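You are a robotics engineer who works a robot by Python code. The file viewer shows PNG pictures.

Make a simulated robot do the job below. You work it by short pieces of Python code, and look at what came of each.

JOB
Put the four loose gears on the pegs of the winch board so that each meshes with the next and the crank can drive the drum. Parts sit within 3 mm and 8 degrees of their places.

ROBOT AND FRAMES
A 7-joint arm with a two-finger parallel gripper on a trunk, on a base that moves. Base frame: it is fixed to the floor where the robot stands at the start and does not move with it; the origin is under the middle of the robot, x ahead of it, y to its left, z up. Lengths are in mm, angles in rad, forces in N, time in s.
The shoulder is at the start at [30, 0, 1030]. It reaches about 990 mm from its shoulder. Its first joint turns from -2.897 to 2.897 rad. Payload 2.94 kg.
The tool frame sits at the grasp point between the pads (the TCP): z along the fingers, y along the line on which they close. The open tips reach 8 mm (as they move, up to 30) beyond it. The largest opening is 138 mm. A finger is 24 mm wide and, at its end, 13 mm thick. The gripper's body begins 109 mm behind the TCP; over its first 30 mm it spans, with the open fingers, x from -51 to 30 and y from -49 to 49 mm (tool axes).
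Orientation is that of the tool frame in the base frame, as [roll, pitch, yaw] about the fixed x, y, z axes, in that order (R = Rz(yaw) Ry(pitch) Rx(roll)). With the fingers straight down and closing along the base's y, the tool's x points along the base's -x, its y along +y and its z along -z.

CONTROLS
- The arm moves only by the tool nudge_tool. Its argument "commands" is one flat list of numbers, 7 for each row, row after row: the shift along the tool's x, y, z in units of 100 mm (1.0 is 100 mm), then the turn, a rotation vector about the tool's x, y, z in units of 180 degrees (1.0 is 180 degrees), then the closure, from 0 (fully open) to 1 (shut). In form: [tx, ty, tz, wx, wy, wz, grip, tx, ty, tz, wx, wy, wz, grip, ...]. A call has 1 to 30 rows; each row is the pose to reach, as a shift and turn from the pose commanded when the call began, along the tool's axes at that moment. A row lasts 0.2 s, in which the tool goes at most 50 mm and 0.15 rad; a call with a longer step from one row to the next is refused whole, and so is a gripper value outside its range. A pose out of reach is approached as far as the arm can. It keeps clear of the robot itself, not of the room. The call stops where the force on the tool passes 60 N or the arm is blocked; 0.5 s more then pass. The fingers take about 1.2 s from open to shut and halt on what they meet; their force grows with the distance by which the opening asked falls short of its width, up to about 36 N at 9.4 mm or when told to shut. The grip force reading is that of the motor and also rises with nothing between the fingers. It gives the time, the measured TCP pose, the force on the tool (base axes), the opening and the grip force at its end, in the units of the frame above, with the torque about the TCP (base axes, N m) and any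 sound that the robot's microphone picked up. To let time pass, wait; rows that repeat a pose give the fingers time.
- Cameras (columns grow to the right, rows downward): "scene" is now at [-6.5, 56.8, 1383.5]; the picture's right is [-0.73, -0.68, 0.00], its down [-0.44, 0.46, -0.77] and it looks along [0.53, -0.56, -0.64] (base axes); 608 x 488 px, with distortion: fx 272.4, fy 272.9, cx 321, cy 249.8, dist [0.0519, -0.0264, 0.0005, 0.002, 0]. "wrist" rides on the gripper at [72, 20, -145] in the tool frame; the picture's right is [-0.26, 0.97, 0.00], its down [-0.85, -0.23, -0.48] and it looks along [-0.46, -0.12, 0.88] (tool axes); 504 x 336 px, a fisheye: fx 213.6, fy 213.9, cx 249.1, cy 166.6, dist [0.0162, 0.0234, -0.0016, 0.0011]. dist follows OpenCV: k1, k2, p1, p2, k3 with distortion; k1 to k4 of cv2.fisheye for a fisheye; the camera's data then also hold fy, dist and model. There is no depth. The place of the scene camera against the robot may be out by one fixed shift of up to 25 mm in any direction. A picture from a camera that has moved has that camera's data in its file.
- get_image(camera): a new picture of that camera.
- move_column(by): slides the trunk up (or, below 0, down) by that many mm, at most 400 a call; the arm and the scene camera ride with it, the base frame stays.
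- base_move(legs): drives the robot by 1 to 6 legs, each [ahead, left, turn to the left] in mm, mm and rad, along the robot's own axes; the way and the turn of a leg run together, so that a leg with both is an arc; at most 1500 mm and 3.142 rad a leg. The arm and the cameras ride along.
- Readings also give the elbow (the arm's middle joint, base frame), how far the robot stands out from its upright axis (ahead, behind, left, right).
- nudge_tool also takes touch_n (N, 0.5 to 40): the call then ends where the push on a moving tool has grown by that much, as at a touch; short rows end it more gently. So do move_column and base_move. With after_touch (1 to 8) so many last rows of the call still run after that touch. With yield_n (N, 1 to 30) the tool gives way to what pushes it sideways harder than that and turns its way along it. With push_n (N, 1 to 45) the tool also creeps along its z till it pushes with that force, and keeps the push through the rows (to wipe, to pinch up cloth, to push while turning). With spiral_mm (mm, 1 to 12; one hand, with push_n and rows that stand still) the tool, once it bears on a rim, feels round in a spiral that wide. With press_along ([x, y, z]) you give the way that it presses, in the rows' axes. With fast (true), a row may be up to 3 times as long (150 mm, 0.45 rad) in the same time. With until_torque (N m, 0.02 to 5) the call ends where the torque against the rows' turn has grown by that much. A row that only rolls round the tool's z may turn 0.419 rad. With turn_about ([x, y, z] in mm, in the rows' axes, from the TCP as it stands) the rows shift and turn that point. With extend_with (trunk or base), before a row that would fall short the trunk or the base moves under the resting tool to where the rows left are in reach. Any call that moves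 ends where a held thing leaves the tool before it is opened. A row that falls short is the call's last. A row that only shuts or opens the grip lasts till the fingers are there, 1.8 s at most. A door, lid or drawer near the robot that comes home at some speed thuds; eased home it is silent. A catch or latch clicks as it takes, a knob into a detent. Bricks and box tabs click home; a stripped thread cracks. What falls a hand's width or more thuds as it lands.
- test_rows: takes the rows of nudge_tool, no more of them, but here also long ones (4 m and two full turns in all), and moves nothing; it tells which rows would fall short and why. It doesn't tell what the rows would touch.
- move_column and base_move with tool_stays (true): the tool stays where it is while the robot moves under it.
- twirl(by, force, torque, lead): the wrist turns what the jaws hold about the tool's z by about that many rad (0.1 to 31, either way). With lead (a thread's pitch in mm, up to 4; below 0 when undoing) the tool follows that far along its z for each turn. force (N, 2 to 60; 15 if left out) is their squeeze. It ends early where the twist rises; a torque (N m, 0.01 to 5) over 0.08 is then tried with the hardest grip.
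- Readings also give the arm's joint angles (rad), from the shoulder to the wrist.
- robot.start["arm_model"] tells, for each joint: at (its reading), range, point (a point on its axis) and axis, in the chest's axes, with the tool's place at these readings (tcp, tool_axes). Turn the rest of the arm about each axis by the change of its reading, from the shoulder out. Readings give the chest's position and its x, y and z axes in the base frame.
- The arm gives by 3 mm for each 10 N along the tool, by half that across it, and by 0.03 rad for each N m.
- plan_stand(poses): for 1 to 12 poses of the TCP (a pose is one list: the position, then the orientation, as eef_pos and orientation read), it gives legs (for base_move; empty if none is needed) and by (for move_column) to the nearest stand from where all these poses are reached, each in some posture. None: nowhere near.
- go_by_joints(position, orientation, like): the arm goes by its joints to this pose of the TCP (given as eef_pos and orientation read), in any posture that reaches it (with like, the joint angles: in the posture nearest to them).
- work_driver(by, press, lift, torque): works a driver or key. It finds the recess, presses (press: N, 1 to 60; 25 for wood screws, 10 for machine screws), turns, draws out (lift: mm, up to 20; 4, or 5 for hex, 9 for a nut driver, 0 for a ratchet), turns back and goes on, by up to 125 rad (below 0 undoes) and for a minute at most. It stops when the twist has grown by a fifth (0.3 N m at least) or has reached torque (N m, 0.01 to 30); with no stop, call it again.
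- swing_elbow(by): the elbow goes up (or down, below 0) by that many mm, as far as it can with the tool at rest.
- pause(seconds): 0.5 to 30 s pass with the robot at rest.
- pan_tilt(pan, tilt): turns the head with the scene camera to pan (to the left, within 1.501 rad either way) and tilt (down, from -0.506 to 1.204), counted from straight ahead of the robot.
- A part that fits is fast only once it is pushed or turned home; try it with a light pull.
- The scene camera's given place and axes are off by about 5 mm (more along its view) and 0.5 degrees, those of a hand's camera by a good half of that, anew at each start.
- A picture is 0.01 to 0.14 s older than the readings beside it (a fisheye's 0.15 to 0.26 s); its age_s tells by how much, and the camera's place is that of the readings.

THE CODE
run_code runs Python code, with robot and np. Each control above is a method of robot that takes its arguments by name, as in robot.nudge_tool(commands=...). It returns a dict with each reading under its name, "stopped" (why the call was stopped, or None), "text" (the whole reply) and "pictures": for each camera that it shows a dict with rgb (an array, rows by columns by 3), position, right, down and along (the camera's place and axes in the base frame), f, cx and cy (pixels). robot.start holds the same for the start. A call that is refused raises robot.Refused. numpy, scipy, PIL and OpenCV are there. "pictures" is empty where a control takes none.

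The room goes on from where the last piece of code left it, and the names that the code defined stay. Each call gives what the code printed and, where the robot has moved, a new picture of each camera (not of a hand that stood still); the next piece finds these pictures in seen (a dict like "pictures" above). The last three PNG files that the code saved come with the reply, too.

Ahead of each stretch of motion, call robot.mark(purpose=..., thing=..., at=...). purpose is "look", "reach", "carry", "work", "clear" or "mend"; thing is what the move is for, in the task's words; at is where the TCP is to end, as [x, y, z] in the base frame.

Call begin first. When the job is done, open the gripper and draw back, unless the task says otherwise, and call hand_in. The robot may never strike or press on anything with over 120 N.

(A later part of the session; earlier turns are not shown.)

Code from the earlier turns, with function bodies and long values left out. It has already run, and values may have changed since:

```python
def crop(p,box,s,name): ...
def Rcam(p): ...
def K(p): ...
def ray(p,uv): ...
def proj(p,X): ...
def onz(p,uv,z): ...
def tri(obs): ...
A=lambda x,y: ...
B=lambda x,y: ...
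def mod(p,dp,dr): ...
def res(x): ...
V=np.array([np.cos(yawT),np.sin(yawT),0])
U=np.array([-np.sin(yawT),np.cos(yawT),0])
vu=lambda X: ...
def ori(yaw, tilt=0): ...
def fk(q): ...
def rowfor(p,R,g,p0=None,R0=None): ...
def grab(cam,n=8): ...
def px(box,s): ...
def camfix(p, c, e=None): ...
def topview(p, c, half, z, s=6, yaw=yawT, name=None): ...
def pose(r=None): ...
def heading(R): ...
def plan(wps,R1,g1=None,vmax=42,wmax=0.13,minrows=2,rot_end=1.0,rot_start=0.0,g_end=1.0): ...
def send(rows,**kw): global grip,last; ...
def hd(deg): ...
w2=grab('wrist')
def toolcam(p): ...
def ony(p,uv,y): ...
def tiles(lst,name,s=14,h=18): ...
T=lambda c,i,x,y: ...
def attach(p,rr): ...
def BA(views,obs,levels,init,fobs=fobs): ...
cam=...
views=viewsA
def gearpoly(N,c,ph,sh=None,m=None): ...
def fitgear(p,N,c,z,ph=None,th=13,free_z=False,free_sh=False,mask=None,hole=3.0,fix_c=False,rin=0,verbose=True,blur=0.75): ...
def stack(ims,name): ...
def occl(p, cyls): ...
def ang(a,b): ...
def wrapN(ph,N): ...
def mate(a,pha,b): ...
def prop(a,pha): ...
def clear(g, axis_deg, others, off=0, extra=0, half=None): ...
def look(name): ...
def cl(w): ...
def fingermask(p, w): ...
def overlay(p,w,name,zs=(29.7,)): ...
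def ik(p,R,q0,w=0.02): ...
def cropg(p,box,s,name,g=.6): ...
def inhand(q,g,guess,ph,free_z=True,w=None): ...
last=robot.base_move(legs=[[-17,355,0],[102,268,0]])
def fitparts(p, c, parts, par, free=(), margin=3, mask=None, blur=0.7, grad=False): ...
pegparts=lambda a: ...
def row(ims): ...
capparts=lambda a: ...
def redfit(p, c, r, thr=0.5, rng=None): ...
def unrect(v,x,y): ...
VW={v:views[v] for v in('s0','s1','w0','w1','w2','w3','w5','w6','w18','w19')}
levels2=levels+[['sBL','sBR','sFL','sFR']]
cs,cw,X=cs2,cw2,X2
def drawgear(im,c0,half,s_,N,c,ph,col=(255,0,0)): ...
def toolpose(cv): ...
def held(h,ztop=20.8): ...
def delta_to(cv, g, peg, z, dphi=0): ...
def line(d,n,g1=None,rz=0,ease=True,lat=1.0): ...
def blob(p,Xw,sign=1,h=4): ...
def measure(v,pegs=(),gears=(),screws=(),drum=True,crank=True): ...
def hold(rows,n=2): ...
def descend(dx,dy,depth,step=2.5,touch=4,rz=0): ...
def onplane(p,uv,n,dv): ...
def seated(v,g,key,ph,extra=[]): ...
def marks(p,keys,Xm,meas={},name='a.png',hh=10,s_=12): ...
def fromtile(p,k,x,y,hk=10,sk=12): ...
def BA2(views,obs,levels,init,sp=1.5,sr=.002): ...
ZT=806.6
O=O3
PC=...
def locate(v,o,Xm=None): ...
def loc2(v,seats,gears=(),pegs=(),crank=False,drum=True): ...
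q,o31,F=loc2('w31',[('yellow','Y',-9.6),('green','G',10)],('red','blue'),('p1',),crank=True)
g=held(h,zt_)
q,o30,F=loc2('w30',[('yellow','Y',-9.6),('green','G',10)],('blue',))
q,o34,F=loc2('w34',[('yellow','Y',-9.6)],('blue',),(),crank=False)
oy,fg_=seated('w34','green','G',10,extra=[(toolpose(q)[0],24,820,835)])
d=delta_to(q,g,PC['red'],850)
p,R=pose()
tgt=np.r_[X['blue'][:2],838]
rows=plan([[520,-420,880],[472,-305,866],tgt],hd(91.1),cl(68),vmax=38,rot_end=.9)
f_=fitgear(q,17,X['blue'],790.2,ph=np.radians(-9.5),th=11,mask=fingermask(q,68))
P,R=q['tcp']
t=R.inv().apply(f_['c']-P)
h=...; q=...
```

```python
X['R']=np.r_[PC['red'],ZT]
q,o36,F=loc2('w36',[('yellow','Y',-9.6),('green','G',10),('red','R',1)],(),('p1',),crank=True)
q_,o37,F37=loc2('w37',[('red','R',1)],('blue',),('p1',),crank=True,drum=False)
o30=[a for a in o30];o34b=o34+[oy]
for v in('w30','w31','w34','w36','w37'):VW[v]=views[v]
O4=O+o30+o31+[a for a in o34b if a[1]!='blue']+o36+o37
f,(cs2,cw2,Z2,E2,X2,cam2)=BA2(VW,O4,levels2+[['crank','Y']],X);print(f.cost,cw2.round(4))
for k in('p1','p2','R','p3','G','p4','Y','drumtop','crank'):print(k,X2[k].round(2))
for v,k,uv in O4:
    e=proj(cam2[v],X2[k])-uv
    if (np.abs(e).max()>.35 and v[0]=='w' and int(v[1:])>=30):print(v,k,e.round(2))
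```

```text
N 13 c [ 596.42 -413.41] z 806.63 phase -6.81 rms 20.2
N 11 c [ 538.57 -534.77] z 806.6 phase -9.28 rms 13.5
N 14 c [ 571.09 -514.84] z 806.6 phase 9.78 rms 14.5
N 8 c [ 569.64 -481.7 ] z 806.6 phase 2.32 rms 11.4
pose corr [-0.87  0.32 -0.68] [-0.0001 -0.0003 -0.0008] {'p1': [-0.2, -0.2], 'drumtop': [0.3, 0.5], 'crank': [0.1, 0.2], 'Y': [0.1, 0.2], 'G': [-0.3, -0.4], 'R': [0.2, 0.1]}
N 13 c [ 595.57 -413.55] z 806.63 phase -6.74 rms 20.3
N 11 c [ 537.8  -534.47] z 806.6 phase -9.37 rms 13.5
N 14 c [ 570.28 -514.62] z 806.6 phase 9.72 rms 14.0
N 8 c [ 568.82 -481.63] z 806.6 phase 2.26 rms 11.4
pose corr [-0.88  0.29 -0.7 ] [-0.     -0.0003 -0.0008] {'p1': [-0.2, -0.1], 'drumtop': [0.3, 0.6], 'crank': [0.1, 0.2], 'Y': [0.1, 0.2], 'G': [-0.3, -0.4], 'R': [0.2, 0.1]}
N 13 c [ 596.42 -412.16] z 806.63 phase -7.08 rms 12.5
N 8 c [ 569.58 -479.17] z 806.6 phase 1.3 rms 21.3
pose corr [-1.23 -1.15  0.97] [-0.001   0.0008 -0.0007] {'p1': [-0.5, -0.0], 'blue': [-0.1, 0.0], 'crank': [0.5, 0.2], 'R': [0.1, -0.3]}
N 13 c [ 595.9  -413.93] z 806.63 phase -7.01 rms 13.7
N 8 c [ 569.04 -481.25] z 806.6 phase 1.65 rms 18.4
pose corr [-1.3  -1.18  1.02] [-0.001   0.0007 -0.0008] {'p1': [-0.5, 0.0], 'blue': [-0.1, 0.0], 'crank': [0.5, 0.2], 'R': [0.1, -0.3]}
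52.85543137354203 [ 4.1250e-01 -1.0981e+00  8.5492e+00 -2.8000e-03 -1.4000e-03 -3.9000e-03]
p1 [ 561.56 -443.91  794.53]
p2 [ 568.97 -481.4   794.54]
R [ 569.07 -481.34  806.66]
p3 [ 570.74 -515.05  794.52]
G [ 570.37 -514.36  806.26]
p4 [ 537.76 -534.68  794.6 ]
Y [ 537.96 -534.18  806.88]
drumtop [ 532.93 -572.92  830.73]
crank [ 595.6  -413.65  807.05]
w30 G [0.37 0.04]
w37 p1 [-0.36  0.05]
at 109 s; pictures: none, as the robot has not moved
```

```python
cs,cw=cs2,cw2;X.update(X2);cam.update(cam2);tc=toolcam(w2);O=O4
PC={'crank':X['crank'][:2],'blue':X['p1'][:2],'red':X['R'][:2],'green':X['G'][:2],'yellow':X['Y'][:2],'drum':X['drumtop'][:2]}
b1=np.degrees(mate('red',np.radians(2.0),'blue'))%21.176;b2_=np.degrees(mate('crank',np.radians(-6.9),'blue'))%21.176;phb=(b1+b2_)/2;print(b1,b2_,phb)
hb=90.56+(phb-(-9.8+21.176));print(hb,clear('blue',hb-90,['red','crank'],half=28))
g=held(h,19.3);print(g)
Rg=hd(hb);p,R=pose();tgt=np.r_[PC['blue'],851]-Rg.apply([g[0],g[1],0])
rows=plan([p+[1,-2,30],[495,-360,880],[548,-436,882],tgt+[0,0,12],tgt],Rg,vmax=32,rot_start=.2,rot_end=.85)
print(len(rows)//7,robot.test_rows(commands=rows)['text'])
robot.mark(purpose="carry",thing="blue gear",at=[float(tgt[0]),float(tgt[1]),826.])
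send(hold(rows,2))
q=look('w40');cropg(q,(170,40,340,240),5,'a.png',.7)
q,o40,F=loc2('w40',[('yellow','Y',-9.6),('green','G',10),('red','R',2)])
h=inhand(q|{'tcp':toolpose(q)},'blue',g,np.radians(phb));print(held(h,19.3),toolpose(q)[0],delta_to(q,g,PC['blue'],850))
```

```text
9.360975769372983 9.67107089115468 9.516023330263831
88.70002333026383 {'red': 6.5, 'crank': 7.9}
[-0.8367706 -0.1260187 19.3      ]
13 every row is in reach
{'time': 112.2, 'eef_pos': [560.8, -443.0, 851.4], 'orientation': [-3.139, -0.005, -1.961], 'ft_force': [0.2, 0.8, 1.3], 'ft_torque': [-0.01, -0.03, 0.01], 'gripper_width': 56.1, 'finger_force': 11.6, 'stopped': None} heading 88.5
['mean force: [0.31, 0.09, 0.12]', "joints allow a turn about the tool's z of: [5.061, -2.269]"]
N 11 c [ 536.7  -533.52] z 806.6 phase -9.66 rms 14.6
N 14 c [ 568.9 -514.3] z 806.6 phase 11.02 rms 12.2
N 8 c [ 567.85 -480.69] z 806.6 phase 2.02 rms 7.5
pose corr [ 1.76 -0.62  0.84] [-0.0008  0.0026  0.0061] {'drumtop': [-3.6, 0.8], 'Y': [0.3, -0.1], 'G': [0.5, 0.3], 'R': [-0.1, -0.3]}
N 11 c [ 538.28 -534.32] z 806.6 phase -9.26 rms 13.8
N 14 c [ 570.49 -514.87] z 806.6 phase 11.41 rms 12.7
N 8 c [ 569.16 -481.09] z 806.6 phase 2.27 rms 7.3
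pose corr [ 1.33 -0.46  0.41] [-0.0003  0.0004  0.0018] {'drumtop': [-0.7, -0.0], 'Y': [-0.1, -0.2], 'G': [0.4, 0.4], 'R': [-0.2, -0.2]}
in hand [-1.83 -0.4  22.04] tooth vs tool y -0.09 phase 9.1 px [248.35 151.9 ]
[-6.57340977e-01 -1.12817832e-02  1.93000000e+01] [ 561.96361437 -443.40088133  851.78123573] [1.2909763  0.3802925  1.78742142]
at 112 s; pictures: scene, wrist, a.png
```

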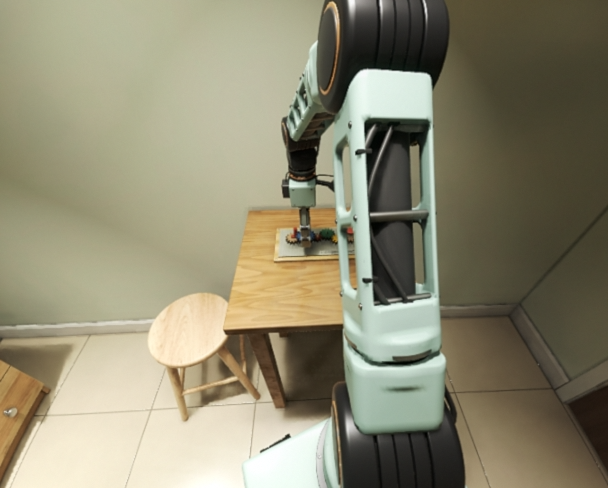

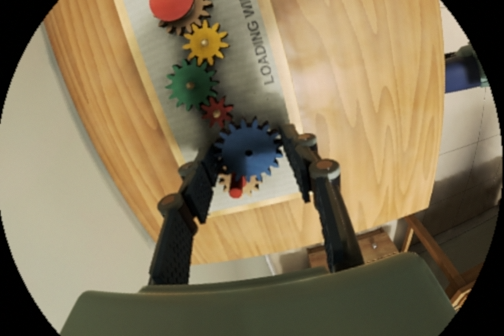

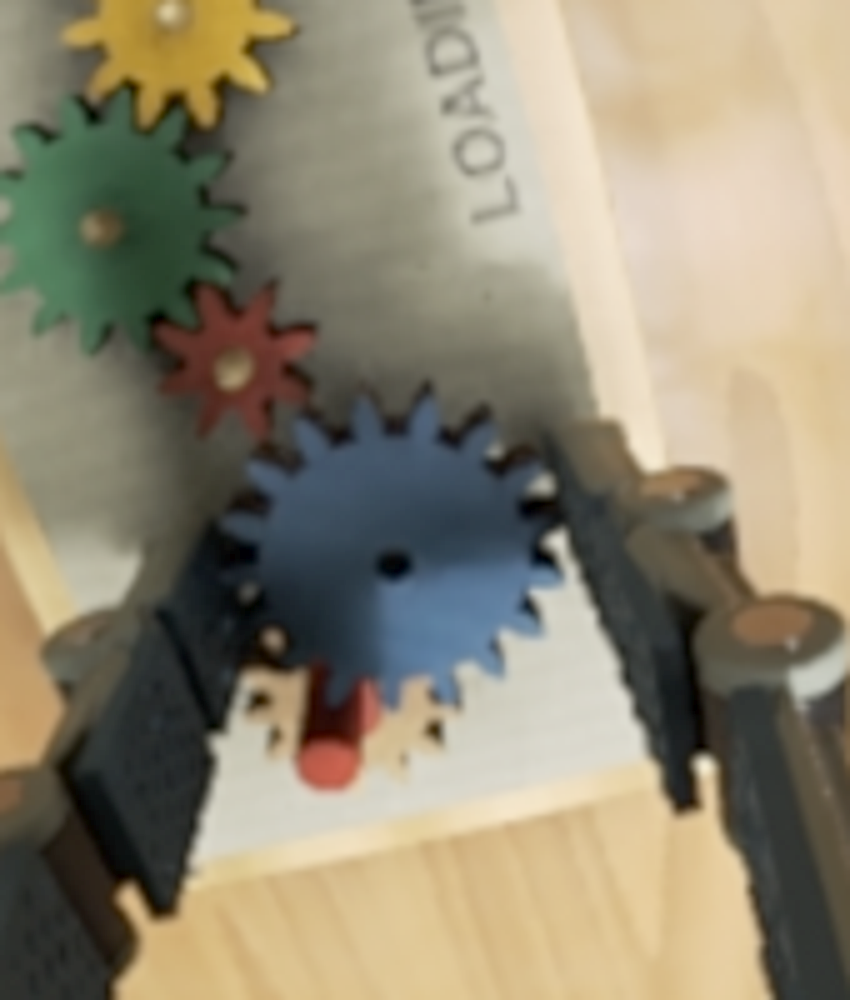

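```python
hparts=lambda a:[(a[0],-22,a[0],0),(a[0],0,a[0],0)]
ob=[];ims=[]
for v in('w19','w23','w31','w34','w36','w37'):
    if v=='w23':continue
    f_=fitparts(cam[v],np.array([592.7,-421.8,839.5]),hparts,[5.],margin=2);ob.append((cam[v],f_['uv']));ims.append(f_['vis'])
Xh,e=tri(ob);print(Xh,e);X['H']=Xh
def loc_blue(v):
    for it in range(2):
        o=[seated(v,g_,key,ph,extra=[(toolpose(cam[v])[0],29,toolpose(cam[v])[0][2]-31,toolpose(cam[v])[0][2]-19)])[0] for g_,key,ph in[('yellow','Y',-9.6),('green','G',10),('red','R',2)]]
        p_=cam[v];mk=occl(p_,[(toolpose(p_)[0],30,toolpose(p_)[0][2]-21,toolpose(p_)[0][2]-19)])
        f_=fitparts(p_,X['H'],hparts,[5.],margin=2,mask=mk);o.append((v,'H',f_['uv']));q=locate(v,o)
    return q,f_
q,f_=loc_blue('w40');ims.append(f_['vis']);stack([row(ims[:3]),row(ims[3:])],'a.png')
h=inhand(q|{'tcp':toolpose(q)},'blue',g,np.radians(phb));g=held(h,19.5);d=delta_to(q,g,PC['blue'],850);print(g,toolpose(q)[0],d)
```

```text
[ 592.39520877 -422.10967689  839.76893132] [array([0.1, 0.3]), array([-0.3, -0.3]), array([0.1, 0.1]), array([ 0.3, -0.1]), array([-0.2,  0. ])]
N 11 c [ 538.06 -534.09] z 806.6 phase -9.53 rms 14.0
N 14 c [ 570.35 -514.77] z 806.6 phase 11.05 rms 12.7
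N 8 c [ 569.12 -481.08] z 806.6 phase 2.1 rms 6.8
pose corr [ 1.12 -0.38  0.04] [-0.0008 -0.0005  0.0023] {'Y': [-0.1, -0.2], 'G': [0.3, 0.4], 'R': [-0.3, -0.1], 'H': [0.2, -0.0]}
N 11 c [ 538.01 -534.02] z 806.6 phase -9.5 rms 14.1
N 14 c [ 570.23 -514.72] z 806.6 phase 11.05 rms 12.7
N 8 c [ 568.99 -481.1 ] z 806.6 phase 2.01 rms 6.9
pose corr [ 1.12 -0.38  0.03] [-0.0008 -0.0005  0.0024] {'Y': [-0.2, -0.2], 'G': [0.2, 0.4], 'R': [-0.3, -0.1], 'H': [0.2, -0.0]}
in hand [-1.87 -0.41 22.11] tooth vs tool y -0.07 phase 9.15 px [248.35 151.9 ]
[-0.75154744 -0.03489215 19.5       ] [ 561.84839259 -443.35779799  851.41202063] [1.1997537  0.1982951  1.41805352]
at 112 s; pictures: a.png
```

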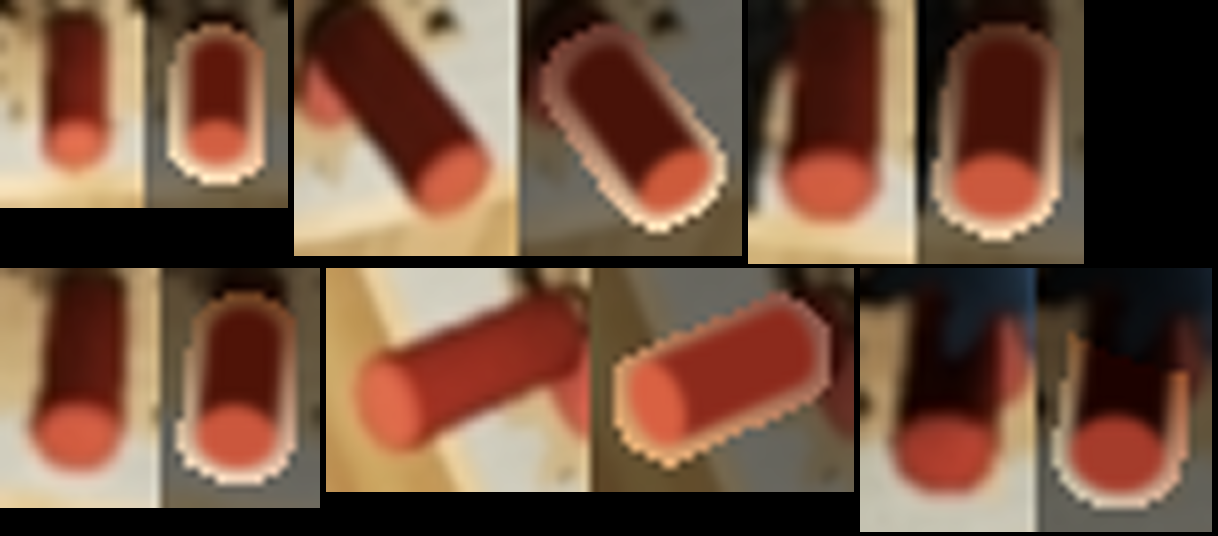

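```python
descend(d[0]*.9,d[1],31,rz=-.3);q=look('w41');cropg(q,(170,40,340,240),5,'a.png',.6);print(q['fk'])
```

```text
{'time': 115.1, 'eef_pos': [561.4, -444.6, 826.1], 'orientation': [-3.139, -0.006, -1.95], 'ft_force': [0.1, -0.1, -0.1], 'ft_torque': [0.01, 0.01, 0.0], 'gripper_width': 56.1, 'finger_force': 11.1, 'stopped': "stopped in row 12: the force on the tool changed by as much as was asked; the commanded pose now lies on the row's line, as far along as the tool got"} heading 89.13
["joints allow a turn about the tool's z of: [5.061, -2.269]", "stopped in row 12: the force on the tool changed by as much as was asked; the commanded pose now lies on the row's line, as far along as the tool got"]
[ 560.66656107 -444.48506707  826.83152826]
at 115 s; pictures: scene, wrist, a.png
```

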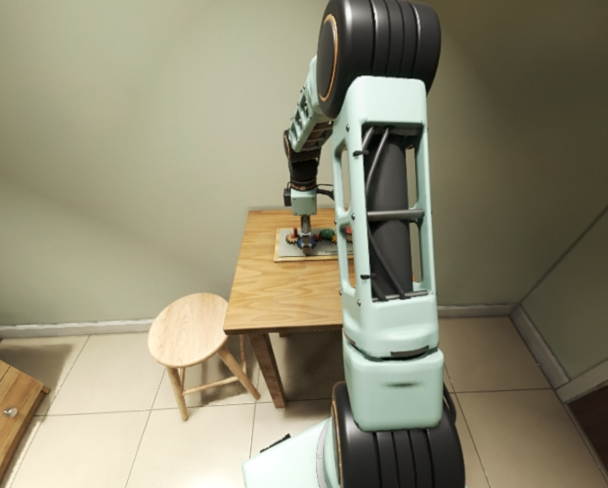

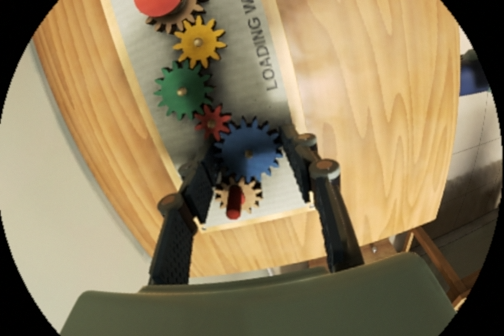

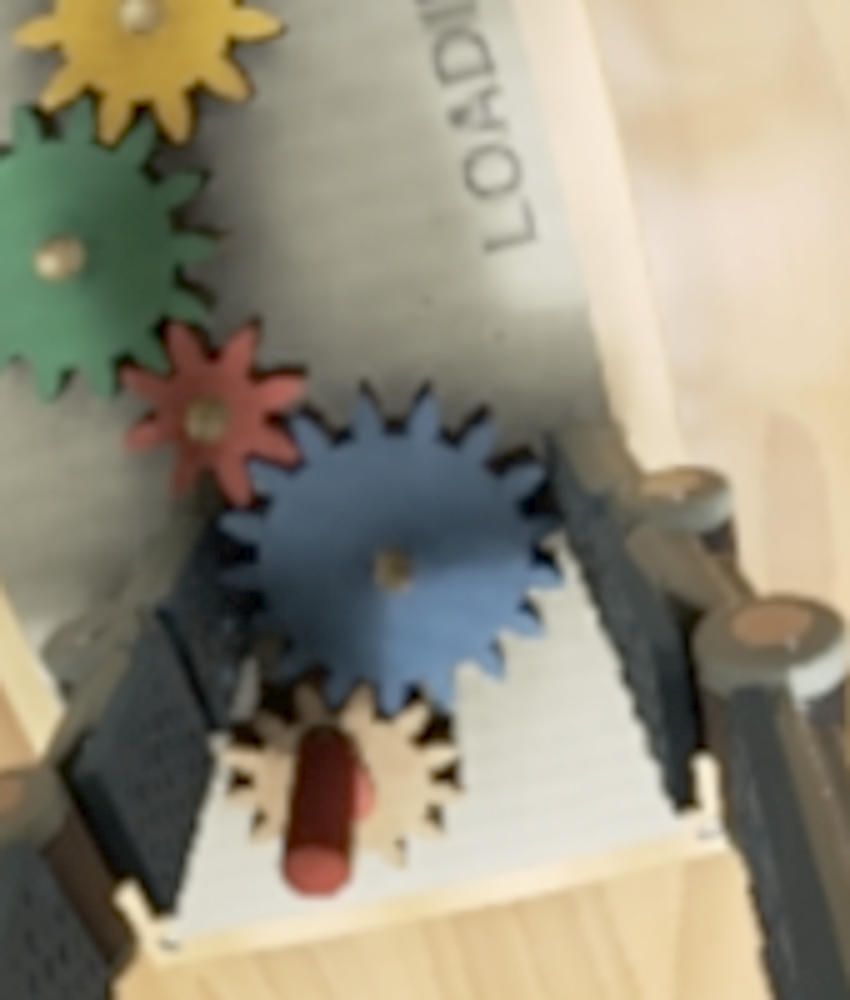

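```python
p,R=pose();end=570*V-270*U+[0,0,935]
robot.mark(purpose="clear",thing="blue gear",at=[float(a) for a in end])
send([0,0,0,0,0,0,cl(63)]+[0,0,-.06,0,0,0,cl(63)]+[0,0,-.22,0,0,0,cl(63)]+[0,0,-.50,0,0,0,cl(66)])
q=look('w42');cropg(q,(150,20,340,230),5,'b.png',.7)
send(hold(plan([pose()[0]*[1,1,0]*.7+end*[1,1,0]*.3+[0,0,915],end],R,0.0,vmax=36),2))
q=look('w43')
```

```text
{'time': 116.8, 'eef_pos': [561.1, -444.9, 878.4], 'orientation': [-3.139, -0.006, -1.95], 'ft_force': [-0.4, 0.5, 0.0], 'ft_torque': [-0.01, 0.01, 0.0], 'gripper_width': 66.0, 'finger_force': 0.0, 'stopped': None} heading 89.13
["joints allow a turn about the tool's z of: [5.061, -2.269]"]
{'time': 118.4, 'eef_pos': [437.4, -455.5, 931.4], 'orientation': [-3.139, -0.004, -1.95], 'ft_force': [0.5, 0.3, 0.6], 'ft_torque': [-0.03, 0.02, 0.0], 'gripper_width': 138.0, 'finger_force': 0.1, 'stopped': None} heading 89.13
['mean force: [-0.58, 0.4, -0.24]', "joints allow a turn about the tool's z of: [4.538, -1.571]"]
at 118 s; pictures: scene, wrist, b.png
```

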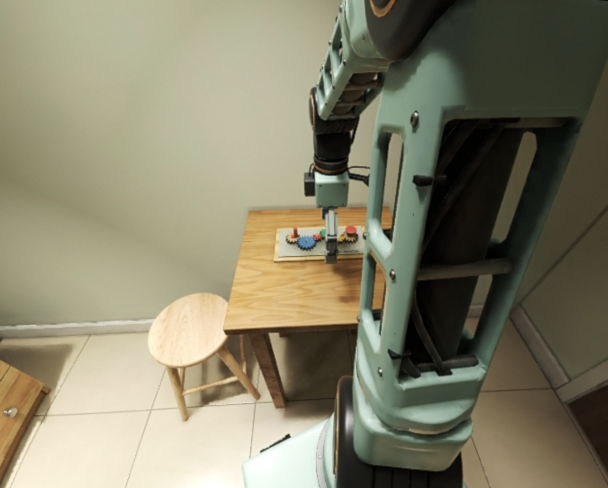

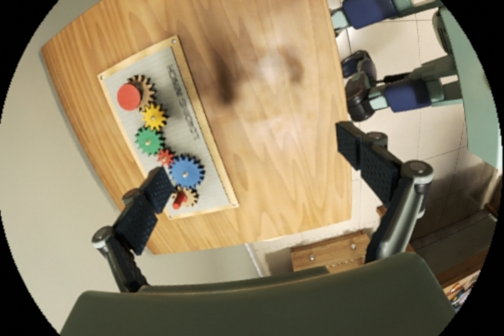

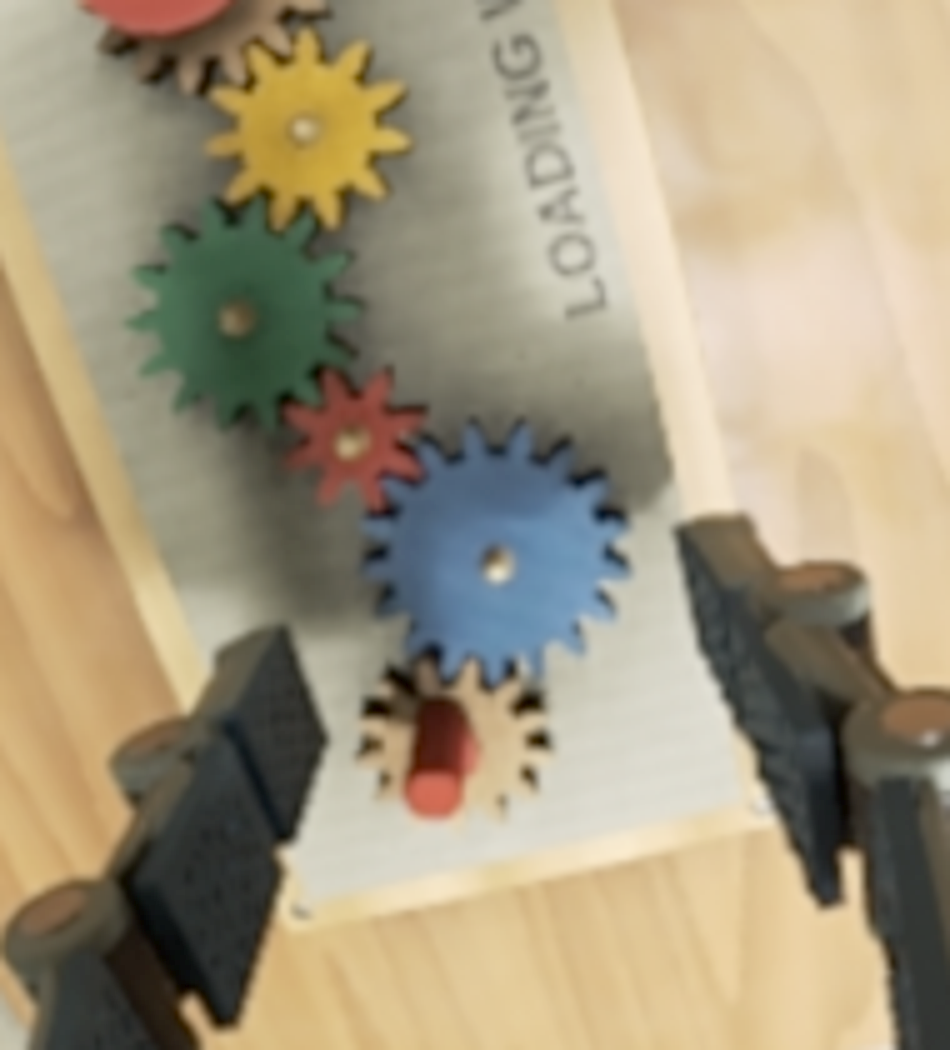

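```python
X['B']=np.r_[PC['blue'],ZT]
ss=[('yellow','Y',-9.6),('green','G',10),('red','R',2),('blue','B',9.5)]
q2,o42,F2=loc2('w42',ss,crank=True,drum=False);q3,o43,F3=loc2('w43',ss)
for g_,k,_ in ss:
    Pq,e=tri([(q2,[a[2] for a in o42 if a[1]==k][0]),(q3,[a[2] for a in o43 if a[1]==k][0])])
    peg=X[{'Y':'p4','G':'p3','R':'p2','B':'p1'}[k]];print(g_,Pq.round(1),'off peg',np.linalg.norm((Pq-peg)[:2]).round(2))
a=topview(q3,(X['p2']+X['p3'])/2,(125,55),ZT,5);b=topview(q2,(X['p2']+X['p3'])/2,(125,55),ZT,5);stack([a,b],'a.png')
```

```text
N 13 c [ 596.27 -413.75] z 807.05 phase -7.02 rms 20.4
N 11 c [ 538.5  -534.78] z 806.6 phase -9.53 rms 11.8
N 14 c [ 570.92 -515.06] z 806.6 phase 10.42 rms 12.0
N 8 c [ 569.73 -481.31] z 806.6 phase 1.74 rms 10.1
N 17 c [ 561.98 -444.01] z 806.6 phase 9.73 rms 15.9
pose corr [-0.34  0.31 -1.02] [ 0.0005  0.     -0.0004] {'crank': [0.1, 0.1], 'Y': [0.0, -0.0], 'G': [0.2, 0.2], 'R': [-0.2, -0.3], 'B': [-0.1, 0.0]}
N 13 c [ 595.64 -413.74] z 807.05 phase -7.01 rms 19.8
N 11 c [ 538.04 -534.21] z 806.6 phase -9.54 rms 12.8
N 14 c [ 570.3  -514.54] z 806.6 phase 10.4 rms 11.9
N 8 c [ 569.12 -481.02] z 806.6 phase 1.56 rms 10.0
N 17 c [ 561.55 -443.9 ] z 806.6 phase 9.67 rms 16.2
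pose corr [-0.36  0.31 -1.  ] [ 0.0003  0.     -0.0001] {'crank': [0.1, 0.1], 'Y': [0.0, -0.0], 'G': [0.1, 0.2], 'R': [-0.2, -0.2], 'B': [-0.0, 0.0]}
N 11 c [ 538.5  -535.33] z 806.6 phase -9.39 rms 19.8
N 14 c [ 571.12 -515.8 ] z 806.6 phase 10.1 rms 21.9
N 8 c [ 569.31 -482.43] z 806.6 phase 1.84 rms 23.9
N 17 c [ 561.94 -445.2 ] z 806.6 phase 10.24 rms 18.3
pose corr [-0.39  1.07 -0.04] [ 0.0006  0.0002 -0.0001] {'drumtop': [-0.0, -0.1], 'Y': [-0.1, -0.0], 'G': [0.3, -0.1], 'R': [-0.2, 0.0], 'B': [-0.0, 0.1]}
N 11 c [ 538.01 -534.09] z 806.6 phase -9.45 rms 20.4
N 14 c [ 570.66 -514.57] z 806.6 phase 9.98 rms 21.2
N 8 c [ 568.83 -481.22] z 806.6 phase 1.68 rms 24.2
N 17 c [ 561.45 -443.95] z 806.6 phase 10.25 rms 19.1
pose corr [-0.36  1.06 -0.1 ] [ 0.0007  0.0002 -0.0001] {'drumtop': [-0.0, -0.1], 'Y': [-0.1, -0.0], 'G': [0.3, -0.1], 'R': [-0.2, 0.1], 'B': [-0.0, 0.1]}
yellow [ 538.  -534.1  806.7] off peg 0.6
green [ 570.  -514.5  807.5] off peg 0.9
red [ 569.2 -481.   806. ] off peg 0.45
blue [ 561.5 -443.9  806.5] off peg 0.06
at 118 s; pictures: a.png
```

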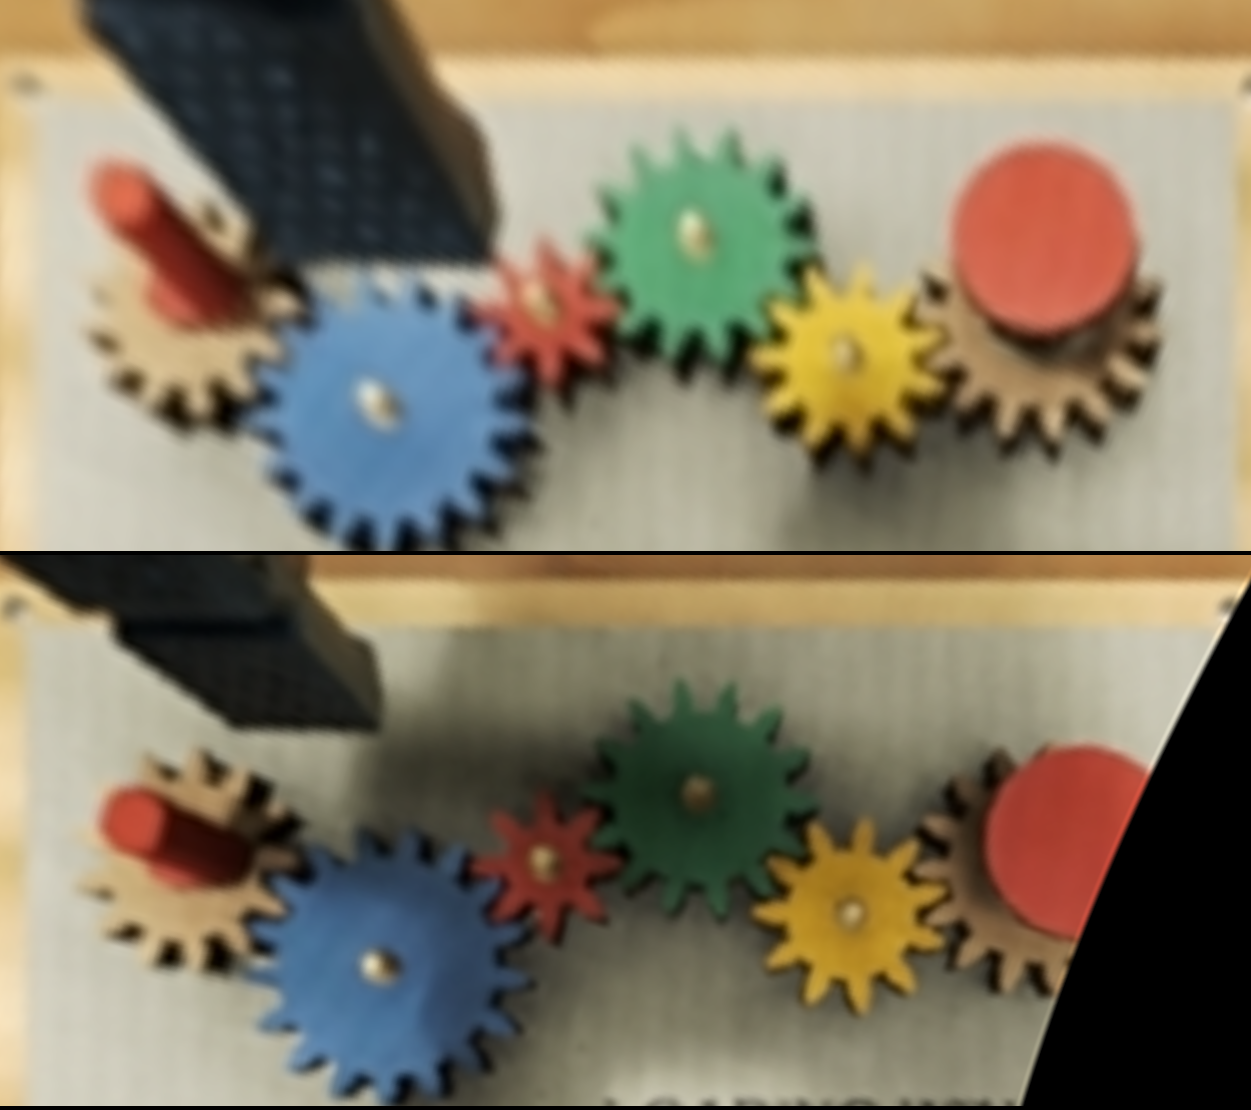

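Request:
hand_in()

```text
Handed in.
```

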